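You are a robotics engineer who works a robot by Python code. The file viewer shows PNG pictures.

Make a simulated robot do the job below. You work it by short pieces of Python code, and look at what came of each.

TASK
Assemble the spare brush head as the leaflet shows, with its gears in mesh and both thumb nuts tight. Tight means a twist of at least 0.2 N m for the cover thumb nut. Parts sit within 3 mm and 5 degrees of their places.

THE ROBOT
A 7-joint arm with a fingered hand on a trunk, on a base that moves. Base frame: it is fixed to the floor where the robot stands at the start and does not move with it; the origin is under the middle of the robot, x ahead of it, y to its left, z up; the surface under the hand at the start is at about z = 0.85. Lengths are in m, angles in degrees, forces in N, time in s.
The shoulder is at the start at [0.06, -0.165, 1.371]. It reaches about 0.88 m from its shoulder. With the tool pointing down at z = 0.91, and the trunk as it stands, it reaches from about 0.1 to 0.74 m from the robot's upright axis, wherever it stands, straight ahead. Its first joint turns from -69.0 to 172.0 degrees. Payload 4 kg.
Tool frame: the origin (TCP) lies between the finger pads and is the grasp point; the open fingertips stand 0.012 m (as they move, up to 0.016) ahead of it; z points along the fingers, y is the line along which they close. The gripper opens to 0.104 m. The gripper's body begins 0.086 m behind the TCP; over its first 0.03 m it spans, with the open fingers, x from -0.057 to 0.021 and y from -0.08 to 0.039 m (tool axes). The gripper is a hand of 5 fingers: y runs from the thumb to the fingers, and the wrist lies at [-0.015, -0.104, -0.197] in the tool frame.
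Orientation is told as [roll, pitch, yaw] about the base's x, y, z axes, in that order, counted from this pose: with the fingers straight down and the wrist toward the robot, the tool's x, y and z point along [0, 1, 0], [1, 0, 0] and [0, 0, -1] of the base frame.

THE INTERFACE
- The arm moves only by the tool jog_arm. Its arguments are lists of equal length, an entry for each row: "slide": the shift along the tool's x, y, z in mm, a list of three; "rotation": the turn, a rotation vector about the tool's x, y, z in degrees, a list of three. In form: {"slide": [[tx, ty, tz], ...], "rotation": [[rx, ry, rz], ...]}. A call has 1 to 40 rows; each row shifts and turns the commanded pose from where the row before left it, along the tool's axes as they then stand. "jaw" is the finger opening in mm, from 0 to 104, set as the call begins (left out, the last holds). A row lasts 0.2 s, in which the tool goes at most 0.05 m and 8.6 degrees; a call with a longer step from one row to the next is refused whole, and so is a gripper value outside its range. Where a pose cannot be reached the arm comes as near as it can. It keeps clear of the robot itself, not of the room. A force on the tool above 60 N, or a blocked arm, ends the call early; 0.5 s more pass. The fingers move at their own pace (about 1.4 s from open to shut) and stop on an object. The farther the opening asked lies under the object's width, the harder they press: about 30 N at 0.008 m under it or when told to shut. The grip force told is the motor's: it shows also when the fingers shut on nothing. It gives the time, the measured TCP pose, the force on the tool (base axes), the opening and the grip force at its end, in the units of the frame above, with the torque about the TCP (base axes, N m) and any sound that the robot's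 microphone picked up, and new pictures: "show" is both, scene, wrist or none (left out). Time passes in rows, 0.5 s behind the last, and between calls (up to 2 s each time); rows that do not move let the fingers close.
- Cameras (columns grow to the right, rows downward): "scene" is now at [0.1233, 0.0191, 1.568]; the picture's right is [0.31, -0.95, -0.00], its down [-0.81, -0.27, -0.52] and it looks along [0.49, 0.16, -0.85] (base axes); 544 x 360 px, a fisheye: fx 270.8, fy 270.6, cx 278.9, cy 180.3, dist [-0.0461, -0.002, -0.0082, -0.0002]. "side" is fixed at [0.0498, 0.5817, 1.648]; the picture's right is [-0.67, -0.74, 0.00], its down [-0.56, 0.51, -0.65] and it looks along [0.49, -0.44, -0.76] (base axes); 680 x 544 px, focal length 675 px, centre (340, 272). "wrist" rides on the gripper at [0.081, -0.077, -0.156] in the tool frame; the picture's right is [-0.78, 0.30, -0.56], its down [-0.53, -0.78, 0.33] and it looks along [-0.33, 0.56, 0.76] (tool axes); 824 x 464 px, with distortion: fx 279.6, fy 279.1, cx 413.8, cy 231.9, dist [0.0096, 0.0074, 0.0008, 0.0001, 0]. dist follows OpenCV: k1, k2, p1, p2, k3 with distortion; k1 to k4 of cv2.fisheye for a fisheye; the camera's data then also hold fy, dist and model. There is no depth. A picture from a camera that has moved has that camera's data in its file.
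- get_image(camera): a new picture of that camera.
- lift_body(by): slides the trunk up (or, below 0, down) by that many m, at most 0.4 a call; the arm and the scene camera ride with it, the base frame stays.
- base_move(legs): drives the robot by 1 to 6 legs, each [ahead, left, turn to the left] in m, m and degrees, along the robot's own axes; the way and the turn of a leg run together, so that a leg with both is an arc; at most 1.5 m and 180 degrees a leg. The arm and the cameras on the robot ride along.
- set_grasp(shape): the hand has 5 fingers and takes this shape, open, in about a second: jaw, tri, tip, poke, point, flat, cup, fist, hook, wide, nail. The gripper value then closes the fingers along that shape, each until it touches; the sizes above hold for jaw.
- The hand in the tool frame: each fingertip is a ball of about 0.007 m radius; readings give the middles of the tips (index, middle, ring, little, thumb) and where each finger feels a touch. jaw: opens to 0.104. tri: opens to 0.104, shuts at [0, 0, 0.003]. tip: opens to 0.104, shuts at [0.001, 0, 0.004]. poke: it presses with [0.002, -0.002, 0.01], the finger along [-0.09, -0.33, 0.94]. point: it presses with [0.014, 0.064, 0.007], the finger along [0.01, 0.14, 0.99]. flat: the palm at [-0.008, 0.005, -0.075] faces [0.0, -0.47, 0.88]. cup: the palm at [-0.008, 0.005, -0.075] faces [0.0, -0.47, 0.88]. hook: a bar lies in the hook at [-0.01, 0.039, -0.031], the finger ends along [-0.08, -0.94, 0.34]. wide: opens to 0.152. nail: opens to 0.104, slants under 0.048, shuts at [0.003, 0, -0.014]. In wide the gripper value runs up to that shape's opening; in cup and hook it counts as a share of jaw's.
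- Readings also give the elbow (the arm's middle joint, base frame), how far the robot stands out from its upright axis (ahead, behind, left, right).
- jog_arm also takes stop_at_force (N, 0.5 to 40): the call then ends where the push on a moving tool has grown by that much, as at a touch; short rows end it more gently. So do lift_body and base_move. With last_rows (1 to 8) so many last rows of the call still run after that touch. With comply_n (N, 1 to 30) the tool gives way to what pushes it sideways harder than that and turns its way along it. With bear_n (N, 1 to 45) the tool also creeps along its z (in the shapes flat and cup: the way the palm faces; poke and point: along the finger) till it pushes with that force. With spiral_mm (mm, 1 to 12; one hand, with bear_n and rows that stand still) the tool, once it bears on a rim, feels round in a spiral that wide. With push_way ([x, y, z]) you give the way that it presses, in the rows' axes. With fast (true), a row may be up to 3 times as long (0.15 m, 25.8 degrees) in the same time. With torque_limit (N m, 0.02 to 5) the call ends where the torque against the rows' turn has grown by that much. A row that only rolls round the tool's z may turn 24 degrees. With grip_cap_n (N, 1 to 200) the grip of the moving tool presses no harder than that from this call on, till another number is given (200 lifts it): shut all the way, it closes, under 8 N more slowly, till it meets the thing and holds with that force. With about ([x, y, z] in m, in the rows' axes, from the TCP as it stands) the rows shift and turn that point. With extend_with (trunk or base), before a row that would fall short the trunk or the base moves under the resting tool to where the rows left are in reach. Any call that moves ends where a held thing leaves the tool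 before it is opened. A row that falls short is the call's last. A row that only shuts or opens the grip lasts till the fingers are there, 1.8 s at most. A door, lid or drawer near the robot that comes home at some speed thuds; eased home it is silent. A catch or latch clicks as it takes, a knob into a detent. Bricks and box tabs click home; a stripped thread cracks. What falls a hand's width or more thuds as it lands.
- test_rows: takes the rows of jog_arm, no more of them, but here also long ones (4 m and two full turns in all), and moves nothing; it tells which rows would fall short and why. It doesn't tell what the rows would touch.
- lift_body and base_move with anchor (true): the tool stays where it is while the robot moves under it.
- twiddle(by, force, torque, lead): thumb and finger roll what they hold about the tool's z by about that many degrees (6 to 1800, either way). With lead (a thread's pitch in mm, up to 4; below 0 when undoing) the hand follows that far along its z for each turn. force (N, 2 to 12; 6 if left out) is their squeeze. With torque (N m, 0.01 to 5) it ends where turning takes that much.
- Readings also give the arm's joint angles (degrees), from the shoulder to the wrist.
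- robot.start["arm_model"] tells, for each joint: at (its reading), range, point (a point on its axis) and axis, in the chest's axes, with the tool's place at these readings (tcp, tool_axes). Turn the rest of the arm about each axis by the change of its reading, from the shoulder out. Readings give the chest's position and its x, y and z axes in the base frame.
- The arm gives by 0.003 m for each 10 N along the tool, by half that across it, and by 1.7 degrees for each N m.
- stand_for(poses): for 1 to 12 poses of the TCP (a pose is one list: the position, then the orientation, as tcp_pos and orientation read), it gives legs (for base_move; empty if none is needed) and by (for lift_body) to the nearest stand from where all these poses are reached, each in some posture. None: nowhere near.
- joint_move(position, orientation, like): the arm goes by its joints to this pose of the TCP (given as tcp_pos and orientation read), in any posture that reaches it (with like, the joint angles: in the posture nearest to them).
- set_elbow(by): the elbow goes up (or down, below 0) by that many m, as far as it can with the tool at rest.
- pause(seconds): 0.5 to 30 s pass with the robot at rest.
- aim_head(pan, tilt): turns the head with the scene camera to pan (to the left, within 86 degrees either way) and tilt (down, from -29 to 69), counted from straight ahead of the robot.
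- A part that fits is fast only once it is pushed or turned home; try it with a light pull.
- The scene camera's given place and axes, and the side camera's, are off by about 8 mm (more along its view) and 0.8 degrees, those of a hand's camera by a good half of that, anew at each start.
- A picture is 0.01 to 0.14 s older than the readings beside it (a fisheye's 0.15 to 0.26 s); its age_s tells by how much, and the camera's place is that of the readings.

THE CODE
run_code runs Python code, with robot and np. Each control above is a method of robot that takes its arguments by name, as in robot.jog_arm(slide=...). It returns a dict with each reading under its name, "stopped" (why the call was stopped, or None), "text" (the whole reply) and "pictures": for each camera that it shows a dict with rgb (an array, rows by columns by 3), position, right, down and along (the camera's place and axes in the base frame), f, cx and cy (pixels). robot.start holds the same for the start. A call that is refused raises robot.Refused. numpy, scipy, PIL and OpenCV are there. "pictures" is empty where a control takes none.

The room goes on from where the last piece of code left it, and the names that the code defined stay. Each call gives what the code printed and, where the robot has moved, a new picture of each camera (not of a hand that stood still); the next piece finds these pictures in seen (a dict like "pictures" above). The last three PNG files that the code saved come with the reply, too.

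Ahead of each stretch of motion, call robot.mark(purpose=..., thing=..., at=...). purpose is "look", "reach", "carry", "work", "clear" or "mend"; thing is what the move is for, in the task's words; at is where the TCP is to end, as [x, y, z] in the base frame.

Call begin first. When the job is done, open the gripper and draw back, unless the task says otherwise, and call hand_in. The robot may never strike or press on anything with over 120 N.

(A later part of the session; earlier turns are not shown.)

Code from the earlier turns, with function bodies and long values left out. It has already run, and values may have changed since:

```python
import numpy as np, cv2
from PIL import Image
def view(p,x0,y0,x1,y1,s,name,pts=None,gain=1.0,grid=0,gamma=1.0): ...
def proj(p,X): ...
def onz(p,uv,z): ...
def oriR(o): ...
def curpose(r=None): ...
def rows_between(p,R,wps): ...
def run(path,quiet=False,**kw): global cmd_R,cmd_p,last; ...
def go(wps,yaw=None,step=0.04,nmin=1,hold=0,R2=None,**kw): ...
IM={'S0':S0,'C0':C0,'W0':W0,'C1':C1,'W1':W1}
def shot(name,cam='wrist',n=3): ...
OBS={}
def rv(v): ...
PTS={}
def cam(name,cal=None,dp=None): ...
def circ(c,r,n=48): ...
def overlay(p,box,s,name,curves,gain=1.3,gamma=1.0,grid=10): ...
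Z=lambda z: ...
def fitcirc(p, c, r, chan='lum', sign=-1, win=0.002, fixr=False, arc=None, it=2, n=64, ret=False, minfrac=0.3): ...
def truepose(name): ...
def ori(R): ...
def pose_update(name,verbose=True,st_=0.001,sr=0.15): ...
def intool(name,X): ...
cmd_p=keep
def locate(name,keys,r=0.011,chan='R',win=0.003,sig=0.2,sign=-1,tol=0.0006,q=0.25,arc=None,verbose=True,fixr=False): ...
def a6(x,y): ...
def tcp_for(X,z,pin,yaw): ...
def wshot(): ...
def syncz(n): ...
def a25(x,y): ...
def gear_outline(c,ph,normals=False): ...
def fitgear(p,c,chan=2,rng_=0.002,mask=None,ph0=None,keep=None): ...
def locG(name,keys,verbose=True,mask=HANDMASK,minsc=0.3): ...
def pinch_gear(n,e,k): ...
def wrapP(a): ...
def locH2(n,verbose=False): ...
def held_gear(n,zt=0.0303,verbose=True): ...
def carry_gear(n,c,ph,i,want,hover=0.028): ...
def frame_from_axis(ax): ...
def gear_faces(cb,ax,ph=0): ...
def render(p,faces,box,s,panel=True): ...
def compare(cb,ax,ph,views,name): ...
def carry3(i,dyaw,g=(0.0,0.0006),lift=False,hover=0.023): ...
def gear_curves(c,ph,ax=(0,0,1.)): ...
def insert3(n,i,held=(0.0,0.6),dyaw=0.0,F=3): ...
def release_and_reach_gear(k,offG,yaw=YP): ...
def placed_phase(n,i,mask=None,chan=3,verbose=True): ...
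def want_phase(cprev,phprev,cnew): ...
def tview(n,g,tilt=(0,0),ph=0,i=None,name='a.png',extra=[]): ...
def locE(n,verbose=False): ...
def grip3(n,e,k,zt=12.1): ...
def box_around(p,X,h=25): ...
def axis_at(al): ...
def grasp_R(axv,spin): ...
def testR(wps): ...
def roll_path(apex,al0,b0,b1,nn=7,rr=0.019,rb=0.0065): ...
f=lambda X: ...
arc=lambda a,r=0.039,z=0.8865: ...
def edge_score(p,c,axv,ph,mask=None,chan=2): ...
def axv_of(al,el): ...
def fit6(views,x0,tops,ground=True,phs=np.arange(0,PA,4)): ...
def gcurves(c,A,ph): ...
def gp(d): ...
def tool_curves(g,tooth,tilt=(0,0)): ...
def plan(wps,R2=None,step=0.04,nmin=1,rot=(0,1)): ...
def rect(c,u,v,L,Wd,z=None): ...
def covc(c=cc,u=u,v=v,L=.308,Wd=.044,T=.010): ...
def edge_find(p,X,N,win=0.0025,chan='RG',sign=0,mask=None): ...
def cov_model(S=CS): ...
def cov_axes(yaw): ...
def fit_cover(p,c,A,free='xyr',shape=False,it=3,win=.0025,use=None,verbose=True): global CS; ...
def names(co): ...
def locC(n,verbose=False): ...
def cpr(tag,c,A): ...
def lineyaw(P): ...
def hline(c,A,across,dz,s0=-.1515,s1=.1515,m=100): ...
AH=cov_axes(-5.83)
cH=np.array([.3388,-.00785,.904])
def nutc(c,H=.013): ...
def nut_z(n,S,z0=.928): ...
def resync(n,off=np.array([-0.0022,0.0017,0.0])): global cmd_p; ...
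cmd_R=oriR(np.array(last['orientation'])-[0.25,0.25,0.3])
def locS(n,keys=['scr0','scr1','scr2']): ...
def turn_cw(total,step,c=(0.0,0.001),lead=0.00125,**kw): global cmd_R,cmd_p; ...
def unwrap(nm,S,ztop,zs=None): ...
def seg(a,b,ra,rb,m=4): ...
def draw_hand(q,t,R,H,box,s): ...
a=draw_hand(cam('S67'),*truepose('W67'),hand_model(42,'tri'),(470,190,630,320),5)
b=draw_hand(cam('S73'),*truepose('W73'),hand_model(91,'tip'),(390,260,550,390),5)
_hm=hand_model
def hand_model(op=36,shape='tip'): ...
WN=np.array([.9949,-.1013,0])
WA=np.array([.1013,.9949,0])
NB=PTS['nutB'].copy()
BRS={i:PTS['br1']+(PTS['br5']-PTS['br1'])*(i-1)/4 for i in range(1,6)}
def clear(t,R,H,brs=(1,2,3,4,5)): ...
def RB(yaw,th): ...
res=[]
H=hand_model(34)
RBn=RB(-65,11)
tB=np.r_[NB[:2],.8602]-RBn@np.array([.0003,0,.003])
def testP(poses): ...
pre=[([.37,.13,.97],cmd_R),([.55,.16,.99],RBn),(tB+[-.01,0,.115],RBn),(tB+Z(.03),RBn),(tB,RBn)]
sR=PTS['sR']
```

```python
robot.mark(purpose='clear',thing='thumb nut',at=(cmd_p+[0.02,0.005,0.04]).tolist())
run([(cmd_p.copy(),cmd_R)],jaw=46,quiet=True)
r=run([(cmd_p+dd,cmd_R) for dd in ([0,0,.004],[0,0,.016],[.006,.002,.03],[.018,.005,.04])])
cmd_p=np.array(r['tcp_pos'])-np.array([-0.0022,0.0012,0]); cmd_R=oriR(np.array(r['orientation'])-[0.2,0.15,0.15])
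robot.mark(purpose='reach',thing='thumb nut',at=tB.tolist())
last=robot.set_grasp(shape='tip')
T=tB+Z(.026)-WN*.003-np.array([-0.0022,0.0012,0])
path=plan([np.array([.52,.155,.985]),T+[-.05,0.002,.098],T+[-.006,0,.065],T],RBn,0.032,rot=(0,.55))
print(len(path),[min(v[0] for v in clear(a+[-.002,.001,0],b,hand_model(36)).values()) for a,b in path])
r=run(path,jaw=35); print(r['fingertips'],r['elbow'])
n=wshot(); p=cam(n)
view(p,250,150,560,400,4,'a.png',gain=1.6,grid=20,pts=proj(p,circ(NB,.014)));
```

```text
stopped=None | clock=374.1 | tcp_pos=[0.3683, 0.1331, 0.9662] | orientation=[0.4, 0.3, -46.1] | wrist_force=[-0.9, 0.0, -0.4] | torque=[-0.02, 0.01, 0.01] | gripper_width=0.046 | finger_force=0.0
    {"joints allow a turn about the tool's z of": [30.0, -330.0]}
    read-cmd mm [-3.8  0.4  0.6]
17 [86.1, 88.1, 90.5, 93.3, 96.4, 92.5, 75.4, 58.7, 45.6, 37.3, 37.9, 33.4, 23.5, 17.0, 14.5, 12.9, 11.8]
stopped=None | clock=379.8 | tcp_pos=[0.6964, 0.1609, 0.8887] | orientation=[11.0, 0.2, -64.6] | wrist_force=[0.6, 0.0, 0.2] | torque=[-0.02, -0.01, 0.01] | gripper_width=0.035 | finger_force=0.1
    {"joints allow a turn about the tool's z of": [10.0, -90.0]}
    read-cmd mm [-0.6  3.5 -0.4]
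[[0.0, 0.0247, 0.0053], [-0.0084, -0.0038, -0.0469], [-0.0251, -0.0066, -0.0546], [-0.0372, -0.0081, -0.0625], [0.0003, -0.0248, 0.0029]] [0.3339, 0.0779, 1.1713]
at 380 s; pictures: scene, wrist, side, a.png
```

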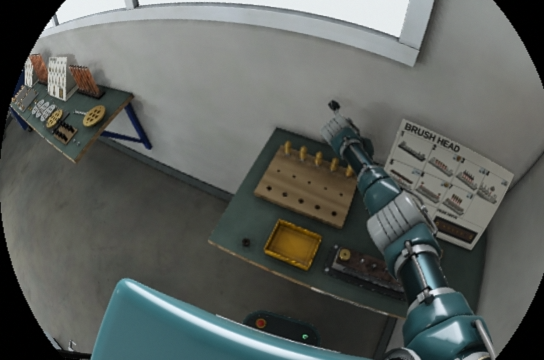

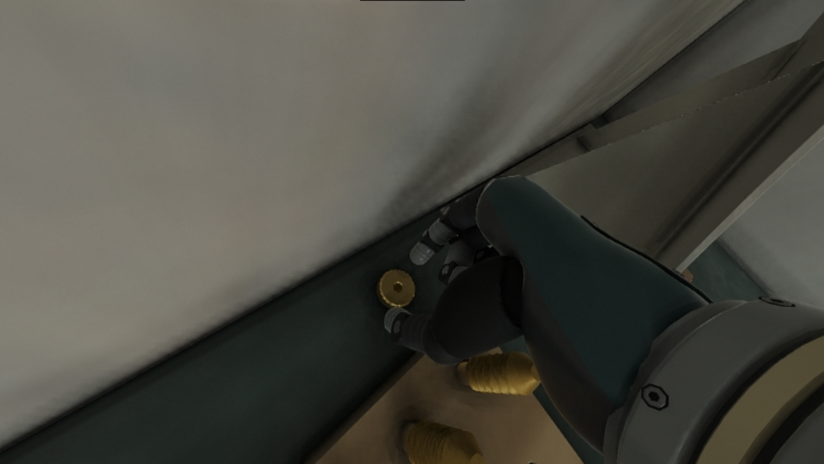

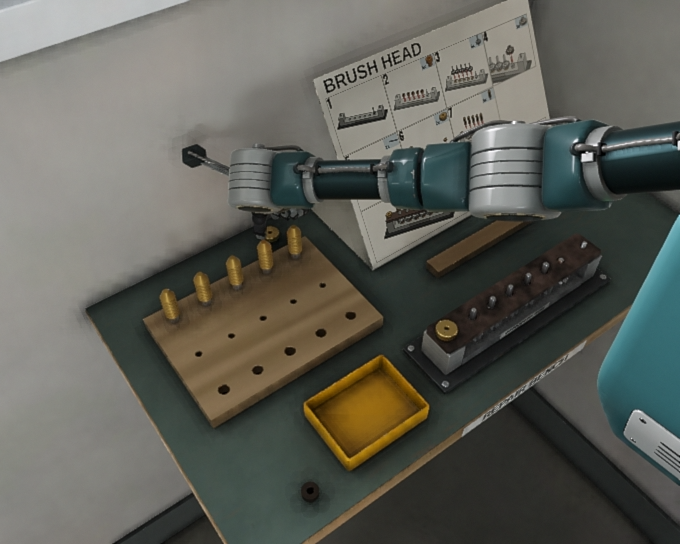

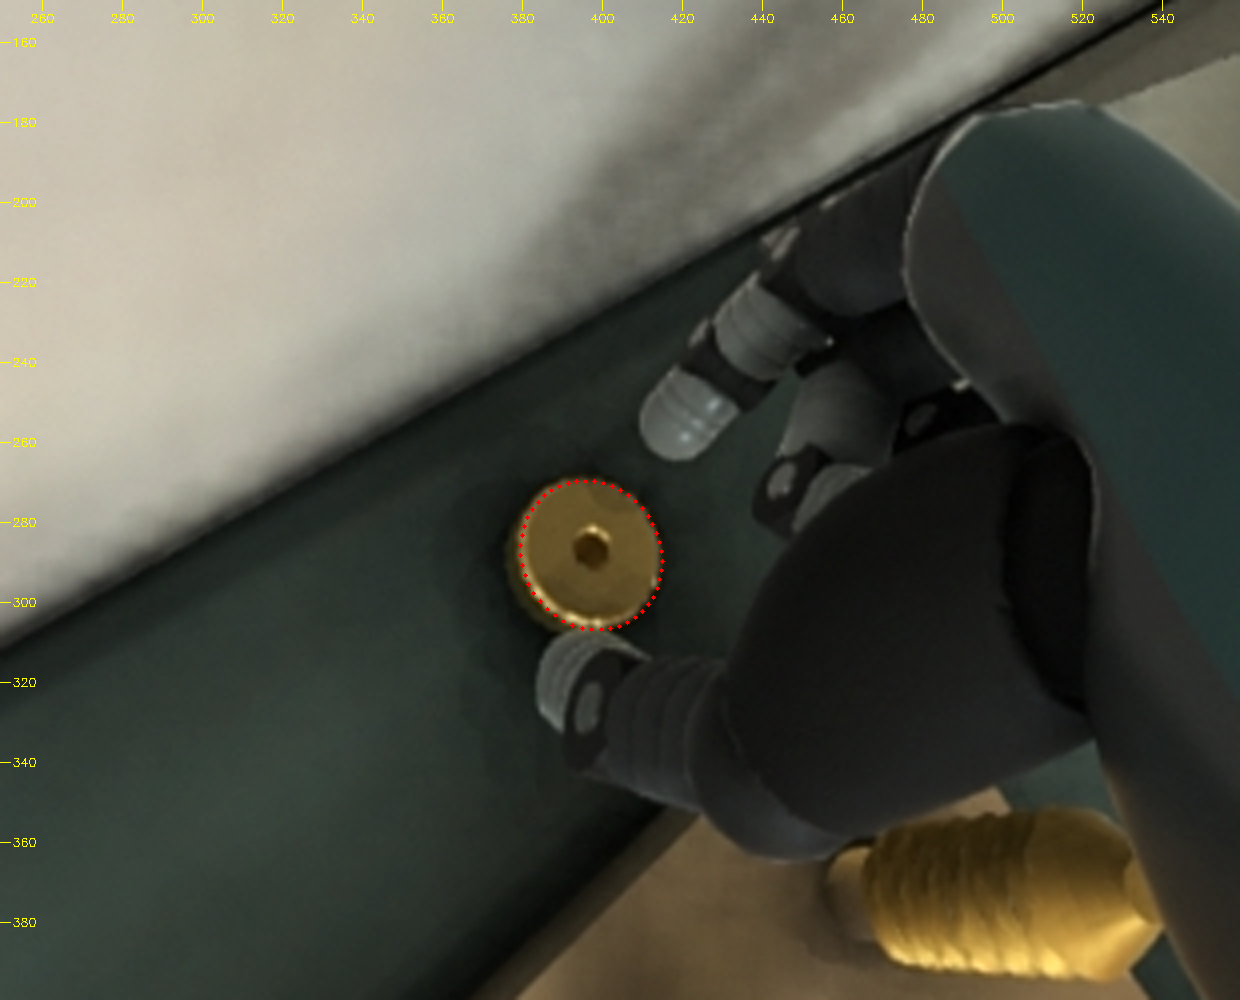

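```python
o=fitcirc(p,NB,.014,'RB',-1,win=.002,it=3); print(o)
t,R=truepose(n); syncz(n)
want=np.r_[o[0][:2],.8606]-R@np.array([.0003,.0003,.003])
d=want-t; print(d*1000, clear(want,R,hand_model(35)))
T=cmd_p+d
r=run([(cmd_p+d*[kx,kx,k],cmd_R) for kx,k in ((.5,.3),(.9,.62),(1,.88),(1,1))],quiet=True); print(r['stopped'],r['tcp_pos'],r['wrist_force'])
n=wshot(); p=cam(n); o=fitcirc(p,NB,.014,'RB',-1,win=.002,it=3,arc=[(-170,10)]); print(o); print(intool(n,np.r_[o[0][:2],.8606]))
overlay(p,(360,240,460,340),9,'a.png',nutc(o[0],.009),gain=2.2);
```

```text
(array([0.699 , 0.1586, 0.8641]), np.float64(0.014210595672257312), 0.20145739295690523, 64)
[  1.7294  -2.3715 -25.2113] {'wall': (8.6, 'index'), 'br1': (137.1, 'wrist'), 'br2': (98.7, 'wrist'), 'br3': (62.2, 'wrist'), 'br4': (28.9, 'thumb'), 'br5': (17.3, 'palm'), 'board': (18.2, 'thumb'), 'leaf': (50.8, 'palm')}
None [0.6979, 0.1571, 0.8631] [-0.9, 0.7, -0.1]
(array([0.6987, 0.1589, 0.8641]), np.float64(0.014365677370417683), 0.163251373758202, 32)
[ 0.9397 -1.2653  2.734 ]
at 381 s; pictures: scene, wrist, side, a.png
```

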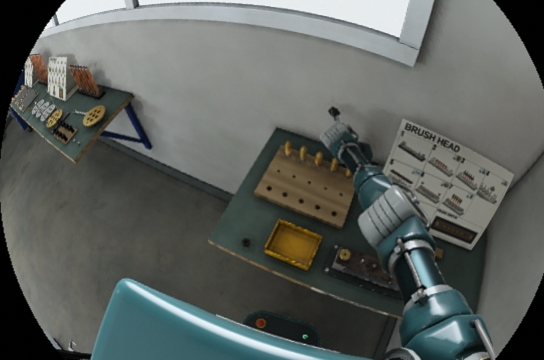

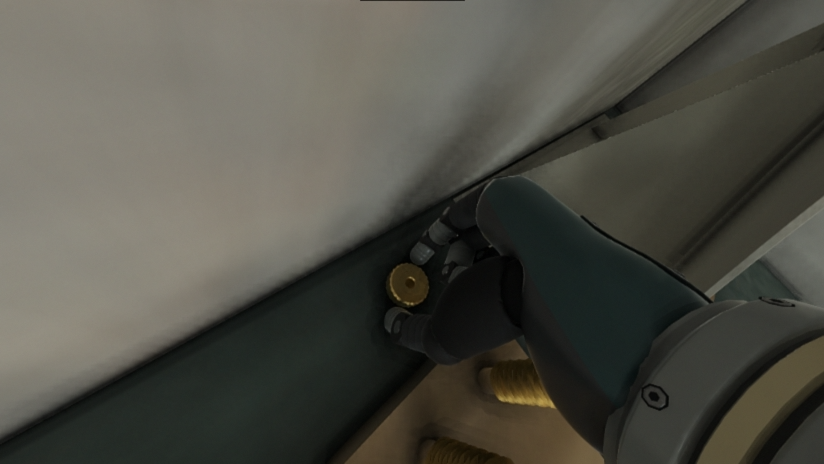

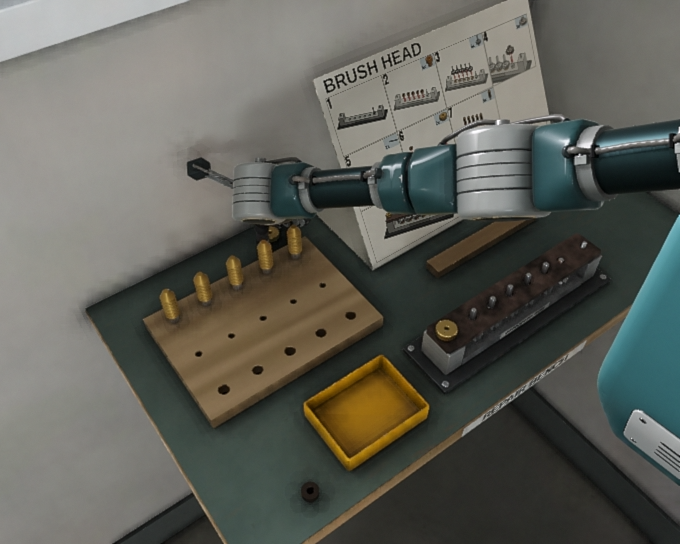

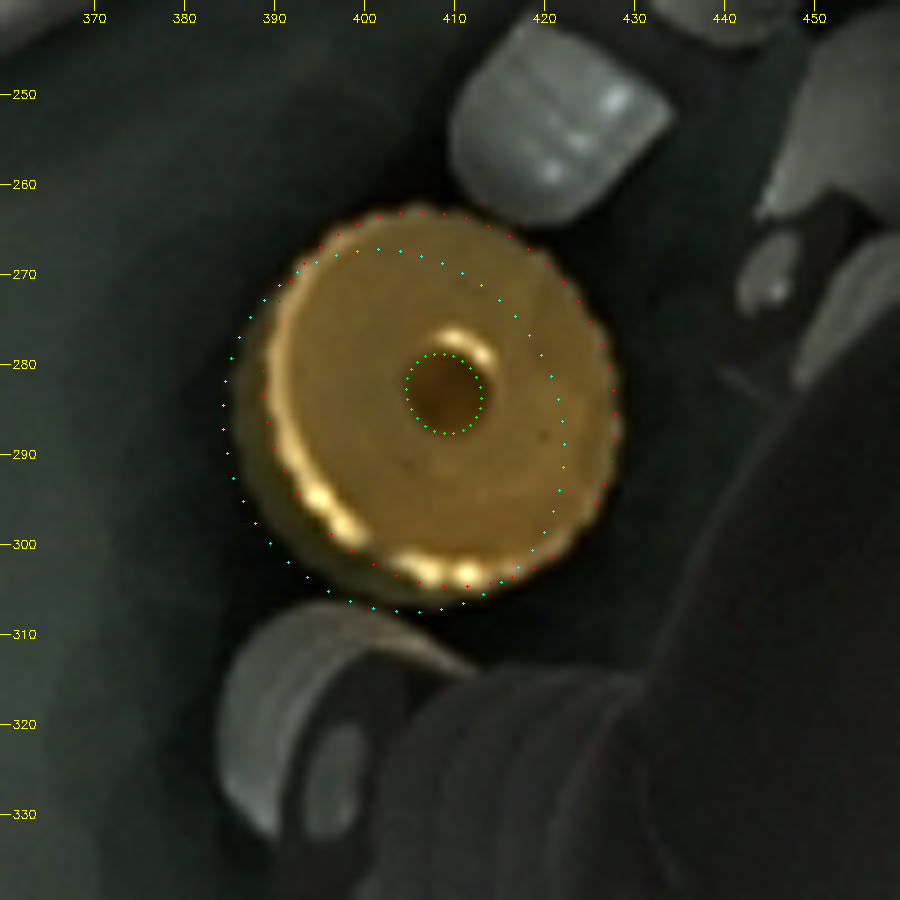

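```python
t,R=truepose(n); e=intool(n,np.r_[o[0][:2],.8606])
d=R@np.array([e[0]-.3,e[1]-.2,0])/1000; d[2]=0
r=run([(cmd_p+d,cmd_R)]*3,jaw=0,grip_cap_n=8); print(r['fingertips'])
n=wshot(); p=cam(n); t,R=truepose(n); o=fitcirc(p,o[0],.014,'RB',-1,win=.002,it=3,arc=[(-165,-90),(-40,30)]); print(o); o2=fitcirc(p,o[0],.0033,'lum',1,win=.0012,it=2); print(o2)
NT_=intool(n,o[0])/1000; NAX=R.T@np.array([0,0,1.]); print(NT_*1000,intool(n,o2[0]),NAX); nB=n
overlay(p,(360,240,460,340),9,'a.png',nutc(o[0],.009),gain=2.2);
```

```text
stopped=None | clock=383.0 | tcp_pos=[0.6973, 0.1581, 0.8637] | orientation=[10.9, 0.0, -64.7] | wrist_force=[-0.7, -0.5, 0.0] | torque=[0.02, 0.0, 0.0] | gripper_width=0.0243 | finger_force=8.0
    {'mean force': [-0.17, 0.14, -0.06], 'touch': [[-0.0018, 0.0153, 0.003], None, None, None, [0.0012, -0.0135, 0.0032]], "joints allow a turn about the tool's z of": [0.0, -90.0]}
    read-cmd mm [-1.4  1.5  0.2]
[[0.0004, 0.0196, 0.0044], [-0.0087, -0.0047, -0.0557], [-0.0246, -0.0062, -0.0646], [-0.0365, -0.0072, -0.0687], [-0.0006, -0.0183, 0.003]]
(array([0.6982, 0.1573, 0.8641]), np.float64(0.014554364279516506), 0.1278900753176361, 27)
(array([0.6981, 0.1566, 0.8641]), np.float64(0.003337582639309038), 0.05847308433961176, 44)
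[ 0.5551  1.1284 -0.2812] [ 0.1586  1.66   -0.3575] [ 0.1891  0.     -0.982 ]
at 383 s; pictures: scene, wrist, side, a.png
```

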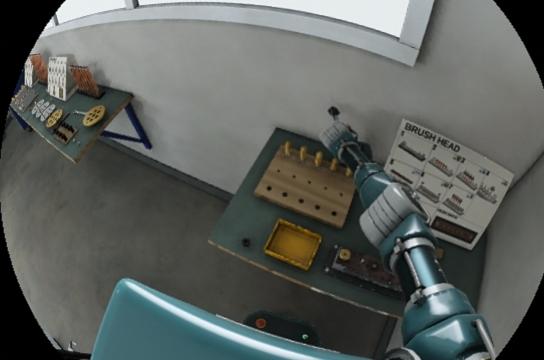

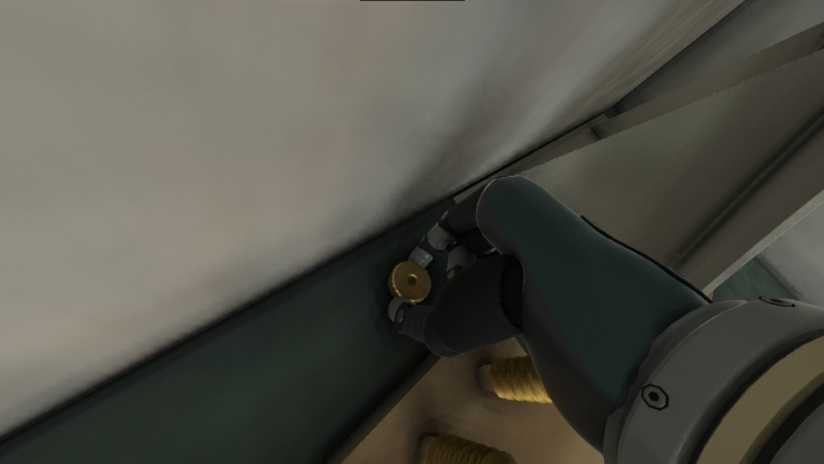

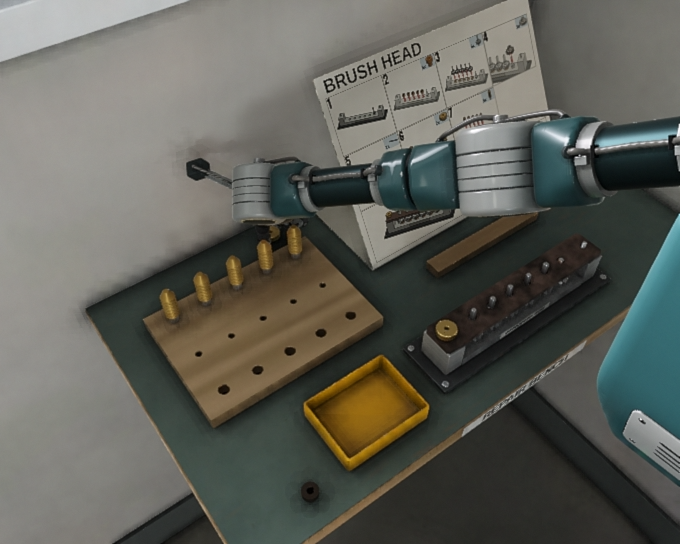

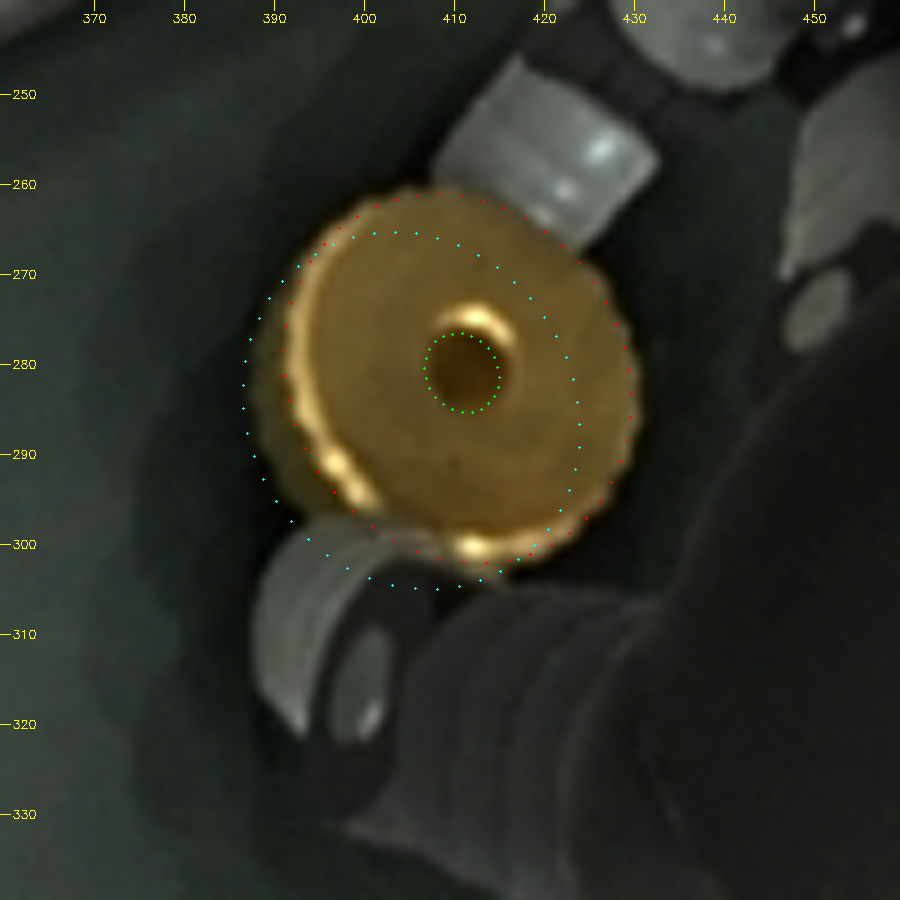

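```python
NT_=np.array([.0004,.0012,-.0003]); NBOT=NT_-NAX*.0131; syncz(n)
PTS['sR']=np.array([.3249,-.1436,.920])
R2=RB(-15,10.9)
T=PTS['sR']+Z(.0045)-R2@NBOT-np.array([-0.0022,0.001,0])
robot.mark(purpose='carry',thing='thumb nut',at=[T[0],T[1],0.930])
first=[(cmd_p+[-.0015*k,0,z],cmd_R) for k,z in ((0,.004),(.3,.013),(.7,.028),(1,.048))]
keep=cmd_p.copy(); cmd_p=first[-1][0].copy()
path=first+plan([keep+[-.014,0,.098],keep+[-.07,-.002,.122],np.array([.50,.11,.99]),np.array([.385,-.06,.985]),T+[.006,.010,.024],T],R2,0.031,rot=(.32,.92)); cmd_p=keep
print(len(path),[min(v[0] for v in clear(a+[-.0015,.0015,0],b,hand_model(28)).values()) for a,b in path]); print([round(a[2]*1000) for a,b in path])
r=run(path); print(r['fingertips'],r['elbow'])
n=wshot(); t,R=locS(n); p=cam(n); print('stud in tool',intool(n,PTS['sR']),'nut bottom',(t+R@NBOT-PTS['sR'])*1000,R@NAX)
Image.fromarray(np.hstack([view(IM[k],380,250,445,315,10,None,gain=g_,grid=10) for k,g_ in ((nB,2.2),(n,1.6))])).save('a.png')
```

```text
28 [10.8, 11.3, 11.9, 12.3, 15.3, 18.9, 22.3, 27.0, 30.7, 33.6, 29.4, 34.5, 47.5, 65.0, 82.1, 94.2, 105.3, 116.4, 127.3, 138.1, 148.3, 157.0, 163.9, 170.1, 175.7, 179.8, 177.4, 173.9]
[868, 877, 892, 912, 924, 938, 955, 968, 977, 984, 987, 988, 988, 989, 990, 989, 988, 988, 987, 986, 985, 982, 977, 971, 966, 960, 948, 937]
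stopped=None | clock=389.9 | tcp_pos=[0.3246, -0.1422, 0.9369] | orientation=[10.9, 0.0, -14.8] | wrist_force=[-0.1, -0.1, 0.1] | torque=[-0.01, -0.01, 0.0] | gripper_width=0.026 | finger_force=3.5
    {'touch': [[-0.0004, 0.0145, 0.0048], None, None, None, [0.0028, -0.0125, 0.0031]], "joints allow a turn about the tool's z of": [120.0, -20.0]}
    read-cmd mm [-1.3  2.4 -0.3]
[[0.0004, 0.0196, 0.0044], [-0.0089, -0.0039, -0.0549], [-0.0247, -0.0063, -0.0627], [-0.0364, -0.0068, -0.068], [0.001, -0.0182, 0.0034]] [0.0599, -0.2963, 1.3751]
Traceback (most recent call last):
  File "code131", line 11, in <module>
    n=wshot(); t,R=locS(n); p=cam(n); print('stud in tool',intool(n,PTS['sR']),'nut bottom',(t+R@NBOT-PTS['sR'])*1000,R@NAX)
                   ~~~~^^^
  File "code119", line 8, in locS
    locE(n); locate(n,keys,r=0.0045,chan='lum',win=0.002,tol=0.0004,q=0.2,sig=0.2); return pose_update(n)
                                                                                           ~~~~~~~~~~~^^^
  File "code18", line 6, in pose_update
    s=least_squares(f,DP.get(name,np.zeros(6)),x_scale=1e-3,loss='soft_l1',f_scale=1.5); DP[name]=s.x
  File "code18", line 5, in f
    def f(d): return np.r_[((proj(cam(name,dp={name:d}),X)-U)/S[:,None]).ravel(),d[:3]/np.radians(sr),d[3:]/st_]
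                             ~~~~~~~~~~~~~~~~~~~~~~~~~~~~~^~
ValueError: operands could not be broadcast together with shapes (0,2) (0,)
at 390 s; pictures: scene, wrist, side
```

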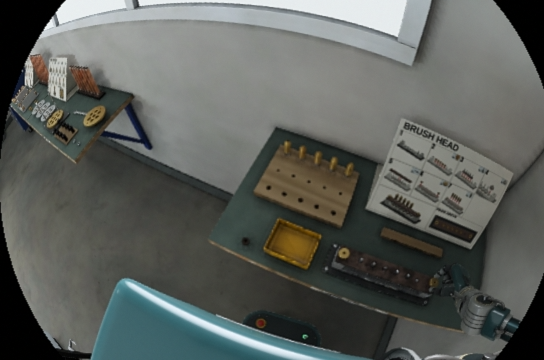

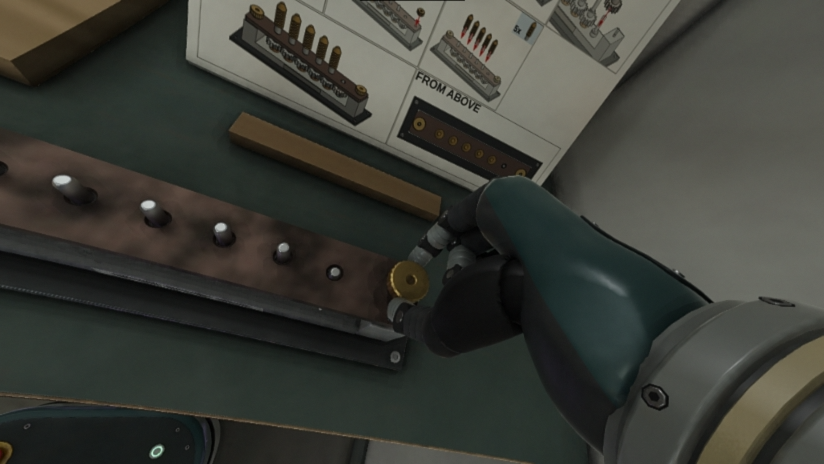

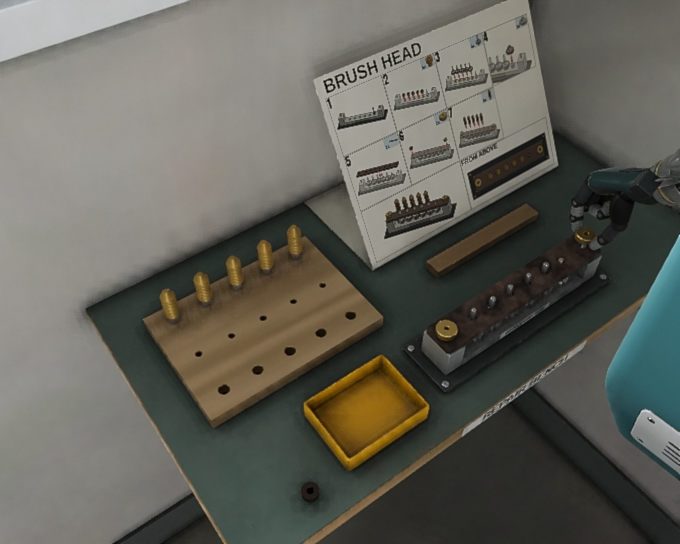

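```python
p=cam(n); t,R=truepose(n)
o=fitcirc(p,PTS['scr2'],.0045,'lum',-1,win=.0015,it=3); print('scr2',o,(o[0]-PTS['scr2'])*1000)
for z in (.9135,.915):
    o=fitcirc(p,np.r_[PTS['post'][:2],z],.003,'lum',-1,win=.0015,it=3); print('post',z,(o[0]-PTS['post'])*1000,o[1:])
SP={i:np.r_[(cH+AH[:,0]*(.0875-.035*(i-1)))[:2],.9283] for i in range(1,6)}
for i in (2,3,4,5):
    o=fitcirc(p,SP[i],.003,'lum',-1,win=.0015,it=3); print('spindle',i,np.round((o[0]-SP[i])*1000,2),np.round(o[1:],4))
cv_=np.array([.3388,-.0078,.912])
cs=[hline(cv_,AH,-.024,0),hline(cv_,AH,.024,0),circ(PTS['scr2'],.0045),np.vstack([circ(SP[i],.003,16) for i in SP]+[circ(PTS['post'],.003,16)]),np.vstack([circ(np.r_[SP[i][:2],.912],.0056,24) for i in SP]+[circ(np.r_[PTS['post'][:2],.912],.0056,24)])]
overlay(p,(190,200,450,380),5,'b.png',cs,gain=1.9,grid=20)
c_=t+R@NT_
Image.fromarray(np.hstack([view(IM[nB],380,250,445,315,10,None,gain=2.2,grid=10),overlay(p,(380,250,445,315),10,None,nutc(c_,.009),gain=2.2)])).save('a.png')
shot('Sx','side',n=4); view(IM['Sx'],550,190,640,290,10,'c.png',gain=1.7,grid=10);
```

```text
scr2 (array([ 0.2861, -0.1641,  0.8597]), np.float64(0.004462729821784646), 0.0967885441914367, 64) [-0.6031  0.092   0.    ]
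post 0.9135 [ 0.1792 -0.1183 -0.5   ] (np.float64(0.003006997189279495), 0.09662555789197733, 64)
post 0.915 [-0.3094  0.043   1.    ] (np.float64(0.0029840675392537297), 0.10385940623400389, 64)
spindle 2 [-0.58 -0.47  0.  ] [ 0.0027  0.0707 64.    ]
spindle 3 [0.19 0.01 0.  ] [ 0.0027  0.1253 64.    ]
spindle 4 [ 0.13 -0.06  0.  ] [ 0.0027  0.0918 64.    ]
spindle 5 [-0.13 -0.17  0.  ] [ 0.0029  0.0704 64.    ]
at 390 s; pictures: b.png, a.png, c.png
```

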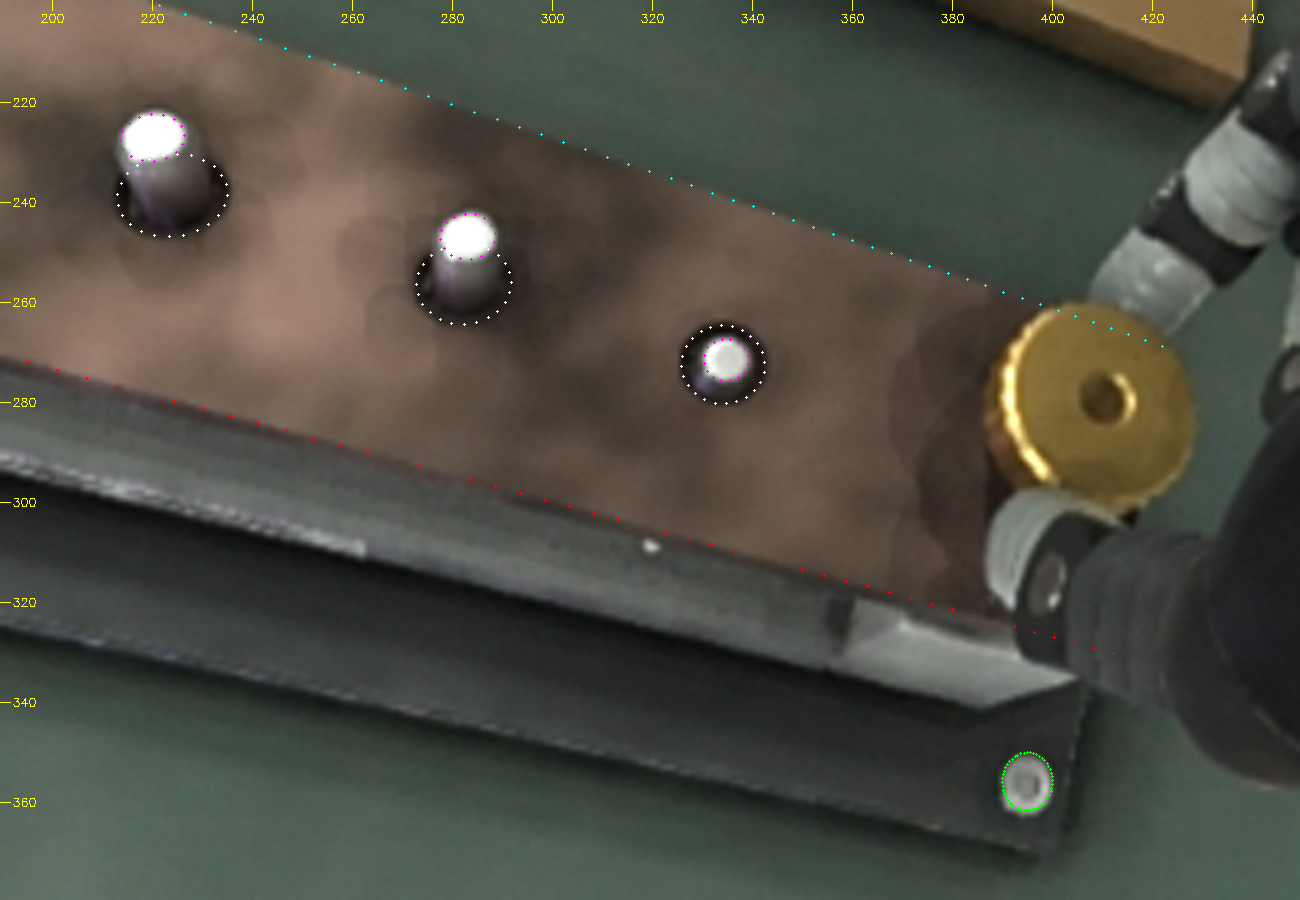

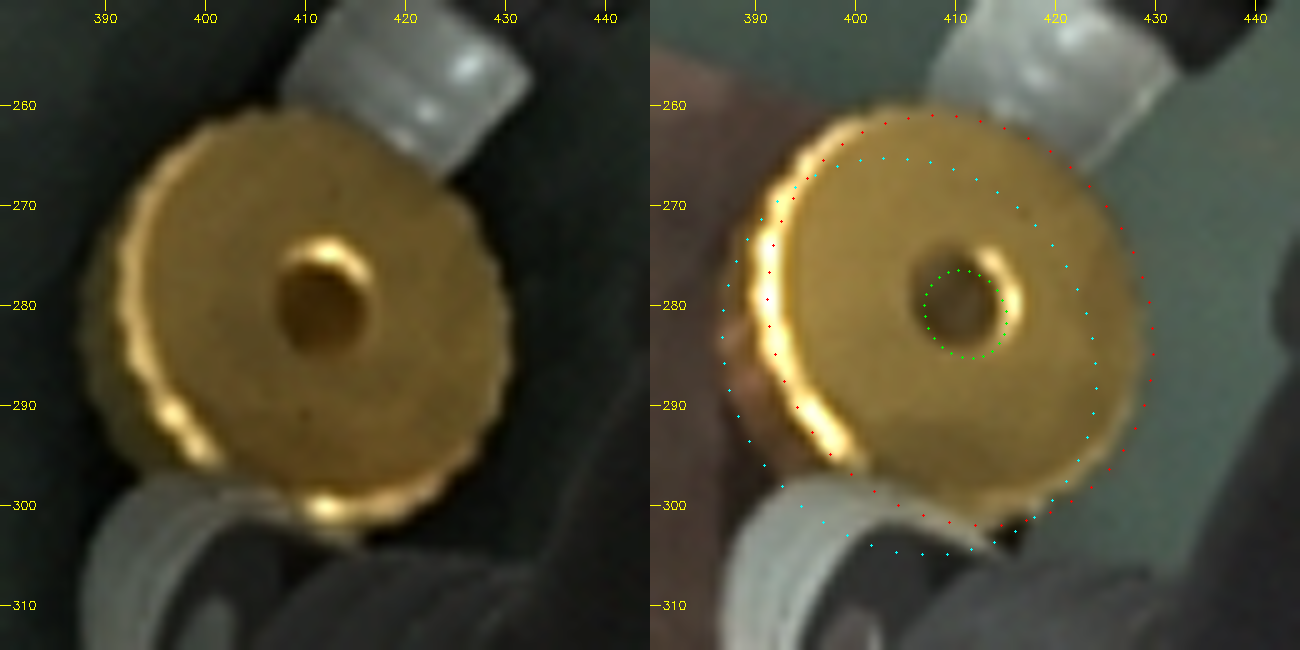

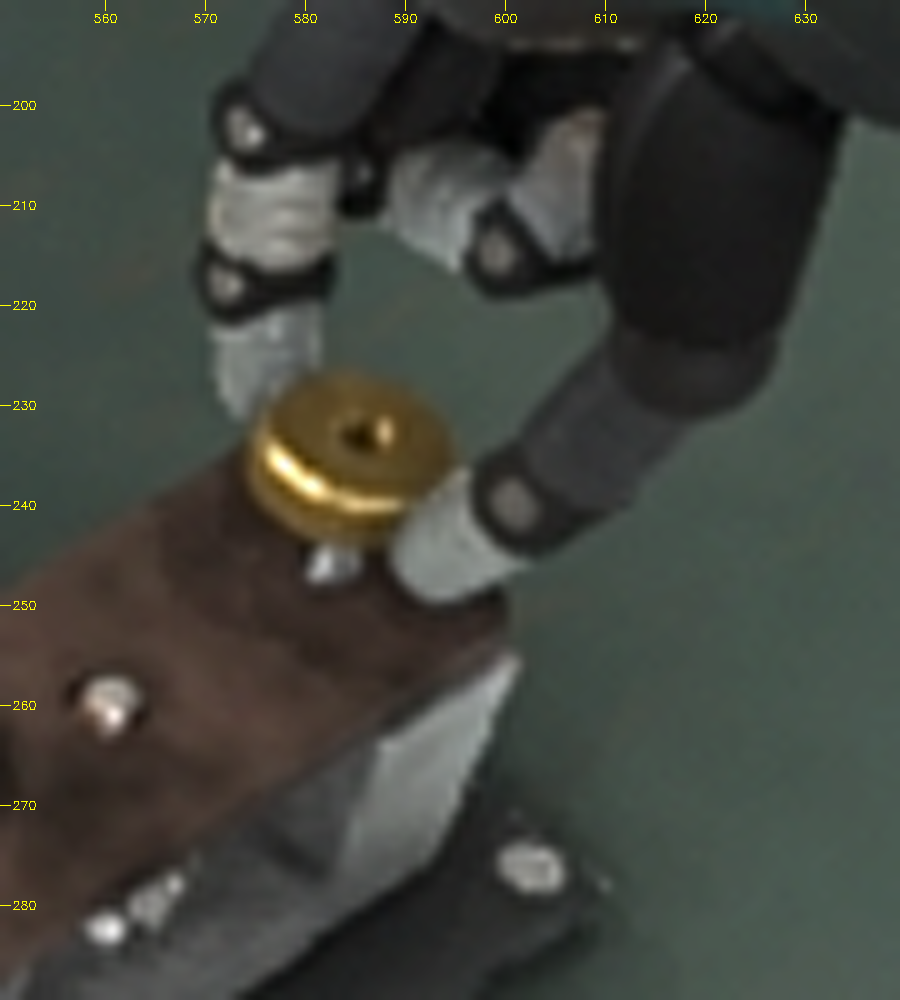

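```python
u0=proj(p,t+R@NT_)[0]; top=onz(p,[u0+[-0.9,-0.9]],(t+R@NT_)[2])[0]; NT_=intool(n,top)/1000; print(NT_*1000)
d=PTS['sR']-top; d[2]=0; print(d*1000); syncz(n)
r=run([(cmd_p+d+[0,0,-z/1000],cmd_R) for z in [0.5,2,3.5,5,6.5,8,9.5,11]],stop_at_force=2.5)
n=wshot(); p=cam(n); t,R=truepose(n)
def locP(n,ids=(1,2,3,4,5)):
    p=cam(n)
    for i in ids:
        PTS['S%d'%i]=SP[i]
    locate(n,['S%d'%i for i in ids],r=.0028,chan='lum',win=.0012,tol=.0004,q=.15,sig=.5,verbose=False)
    locate(n,['post'],r=.003,chan='lum',win=.0012,tol=.0004,q=.15,sig=.25,verbose=False)
    locate(n,['scr0','scr1','scr2'],r=0.0045,chan='lum',win=0.0015,tol=0.0004,q=0.2,sig=0.3,verbose=False)
    print([k for (i,k) in OBS if i==n]); return pose_update(n)
t,R=locP(n); p=cam(n); print((t+R@NT_-PTS['sR'])*1000)
overlay(p,(380,250,445,315),12,'a.png',nutc(np.r_[PTS['sR'][:2],.930],.009),gain=2.0)
shot('Sx','side',n=4); view(IM['Sx'],550,190,640,290,10,'c.png',gain=1.7,grid=10);
```

```text
[ 1.1822  1.4912 -0.1494]
[-1.431  -2.1141  0.    ]
stopped=stopped in row 8: the force on the tool changed by as much as was asked; the commanded pose now lies on the row's line, as far along as the tool got | clock=392.2 | tcp_pos=[0.3237, -0.1465, 0.929] | orientation=[10.9, 0.0, -14.9] | wrist_force=[0.1, 0.5, 1.7] | torque=[0.02, 0.02, 0.02] | gripper_width=0.0231 | finger_force=5.2
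    {'touch': [[0.0001, 0.0141, 0.004], None, None, None, [0.0007, -0.013, 0.0033]], "joints allow a turn about the tool's z of": [120.0, -20.0], 'stopped in row 8': "the force on the tool changed by as much as was asked; the commanded pose now lies on the row's line, as far along as the tool got"}
    read-cmd mm [-0.7  0.2  3.1]
['S2', 'S3', 'S4', 'S5', 'post']
W83 dp [ 0.02 -0.   -0.01] [-0.7  1.5 -0.2] res 0.77 true [ 323.  -145.   928.8] [ 10.92   0.   -14.91] true-cmd [-1.4  1.7  2.9]
[-0.1483 -0.687   9.2114]
at 392 s; pictures: scene, wrist, side, a.png, c.png
```

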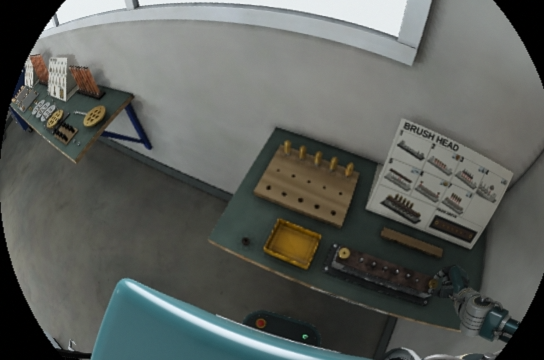

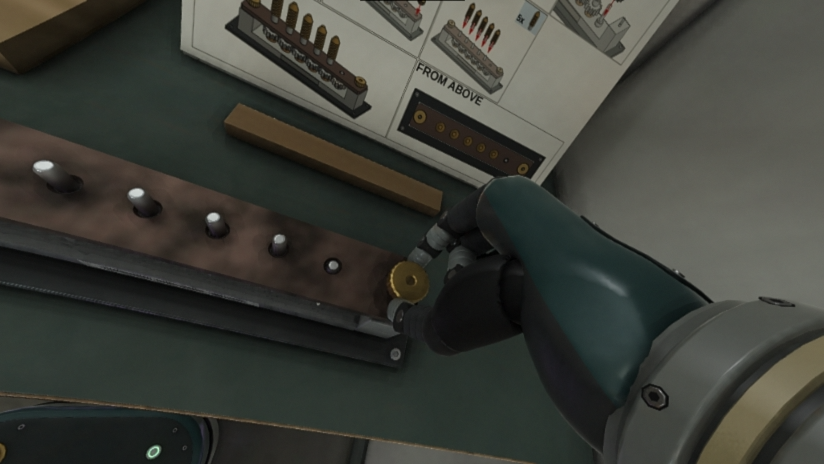

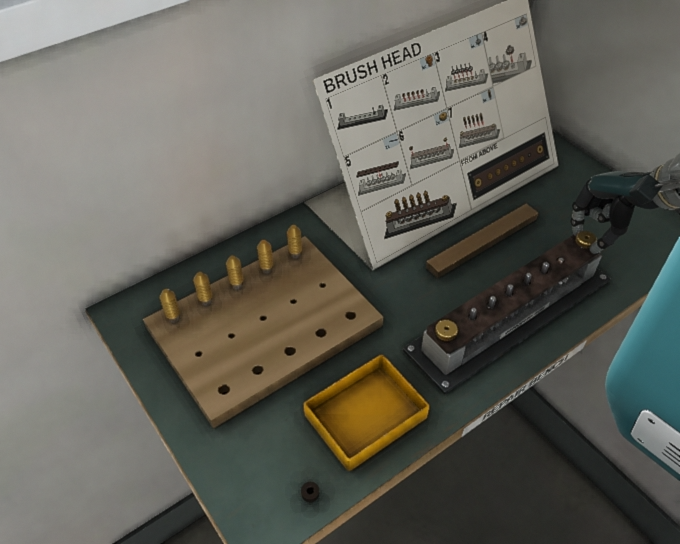

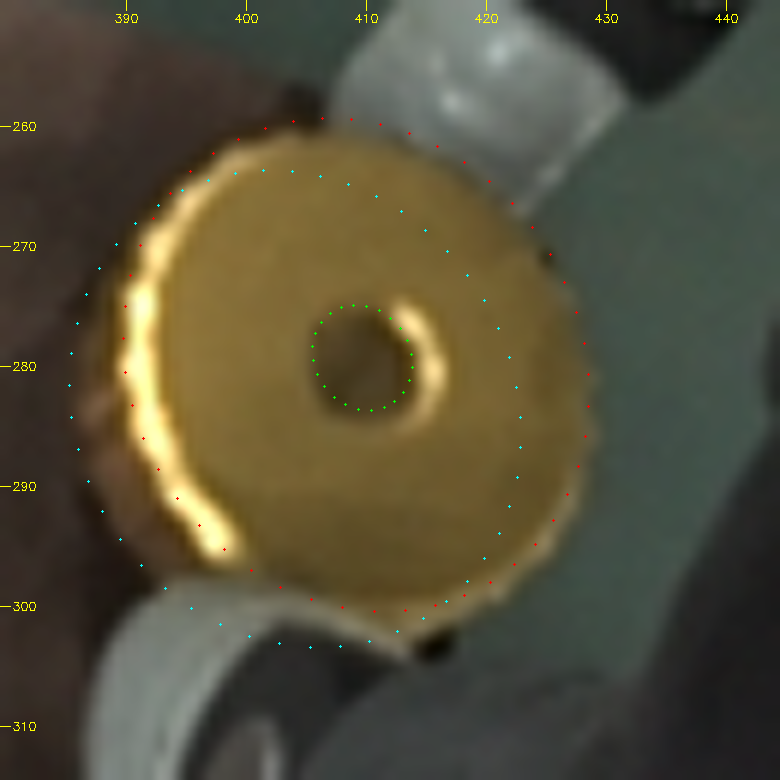

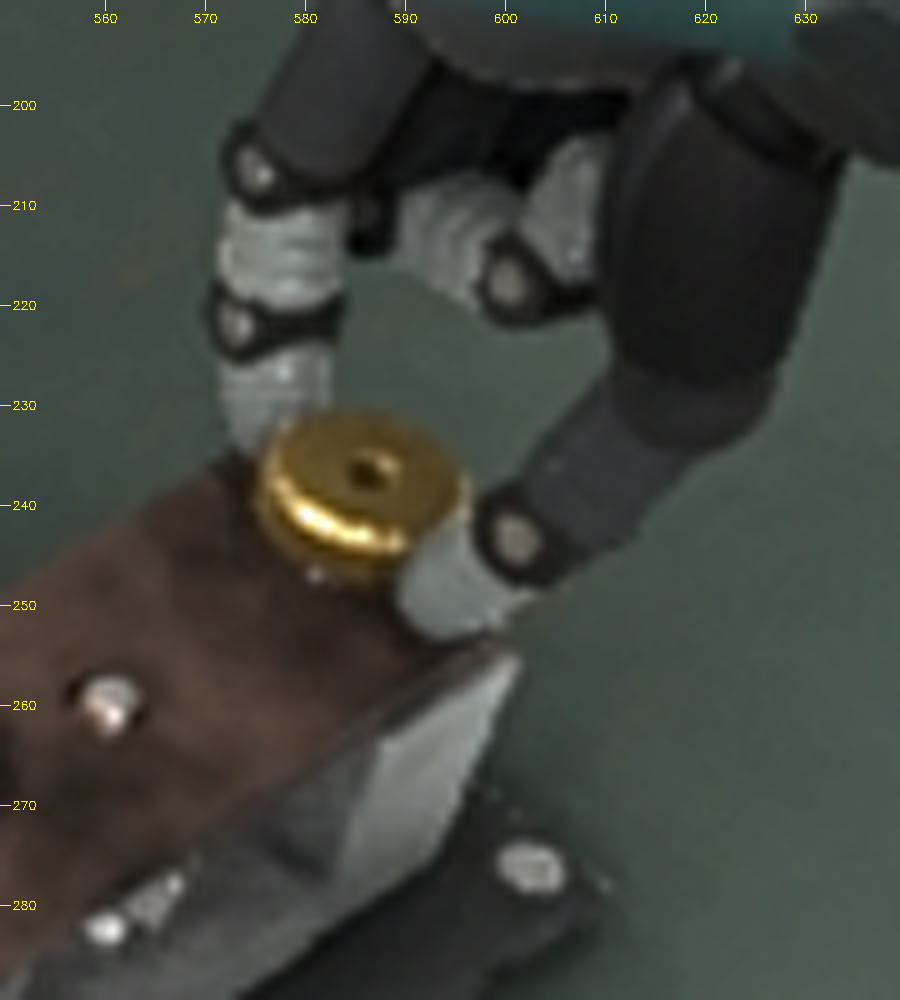

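```python
syncz(n)
robot.mark(purpose='work',thing='thumb nut',at=[.3249,-.1436,.9255])
r=turn_cw(36,6,c=(0.0009,0.0012),torque_limit=0.12)
yw=ori(cmd_R)[2]; print(ori(cmd_R))
R2=oriR([0,0,yw]); T=tcp_for(PTS['sR'],0.9292,(0.0003,0.0006),yw)-np.array([-0.0016,0.0016,0])
run([(cmd_p.copy(),cmd_R)],jaw=35,quiet=True)
r=go([T],R2=R2,nmin=3)
n=wshot(); t,R=locP(n); p=cam(n); NR=np.r_[PTS['sR'][:2],.9292]; print(intool(n,NR),nut_z(n,PTS['sR']))
overlay(p,(370,240,455,325),10,'a.png',nutc(NR,.009),gain=2.0);
```

```text
stopped=None | clock=394.0 | tcp_pos=[0.3222, -0.1444, 0.9287] | orientation=[10.9, 0.1, -50.8] | wrist_force=[-1.3, -0.2, 0.5] | torque=[0.01, -0.02, 0.04] | gripper_width=0.0247 | finger_force=3.6
    {'touch': [[0.0006, 0.015, 0.0038], None, None, None, [0.0005, -0.0127, 0.0025]], "joints allow a turn about the tool's z of": [70.0, -60.0]}
    read-cmd mm [-2.2  1.4 -0. ]
turned 35.9 [[-0.0001, 0.0199, 0.0028], [-0.0087, -0.0034, -0.0578], [-0.0245, -0.0056, -0.0651], [-0.0369, -0.0062, -0.0705], [-0.0009, -0.0193, 0.0026]]
[ 10.9   0.  -51. ]
stopped=None | clock=397.3 | tcp_pos=[0.3257, -0.1426, 0.9277] | orientation=[0.2, 0.0, -51.1] | wrist_force=[0.3, 0.1, -0.2] | torque=[0.02, -0.02, 0.0] | gripper_width=0.0326 | finger_force=0.1
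    {"joints allow a turn about the tool's z of": [80.0, -80.0]}
    read-cmd mm [-0.2  2.3 -1.5]
['S5', 'post']
W84 dp [ 0.01 -0.02  0.07] [-0.4 -0.2 -0.2] res 0.52 true [ 325.3 -142.8  927.5] [  0.22  -0.01 -51.03] true-cmd [-0.6  2.1 -1.7]
[-0.7843  0.3922 -1.7457] (np.float64(0.00012146637095947255), np.float64(0.924), np.float64(0.0035534424084527677), 0.18845191264032016)
at 397 s; pictures: scene, wrist, side, a.png
```

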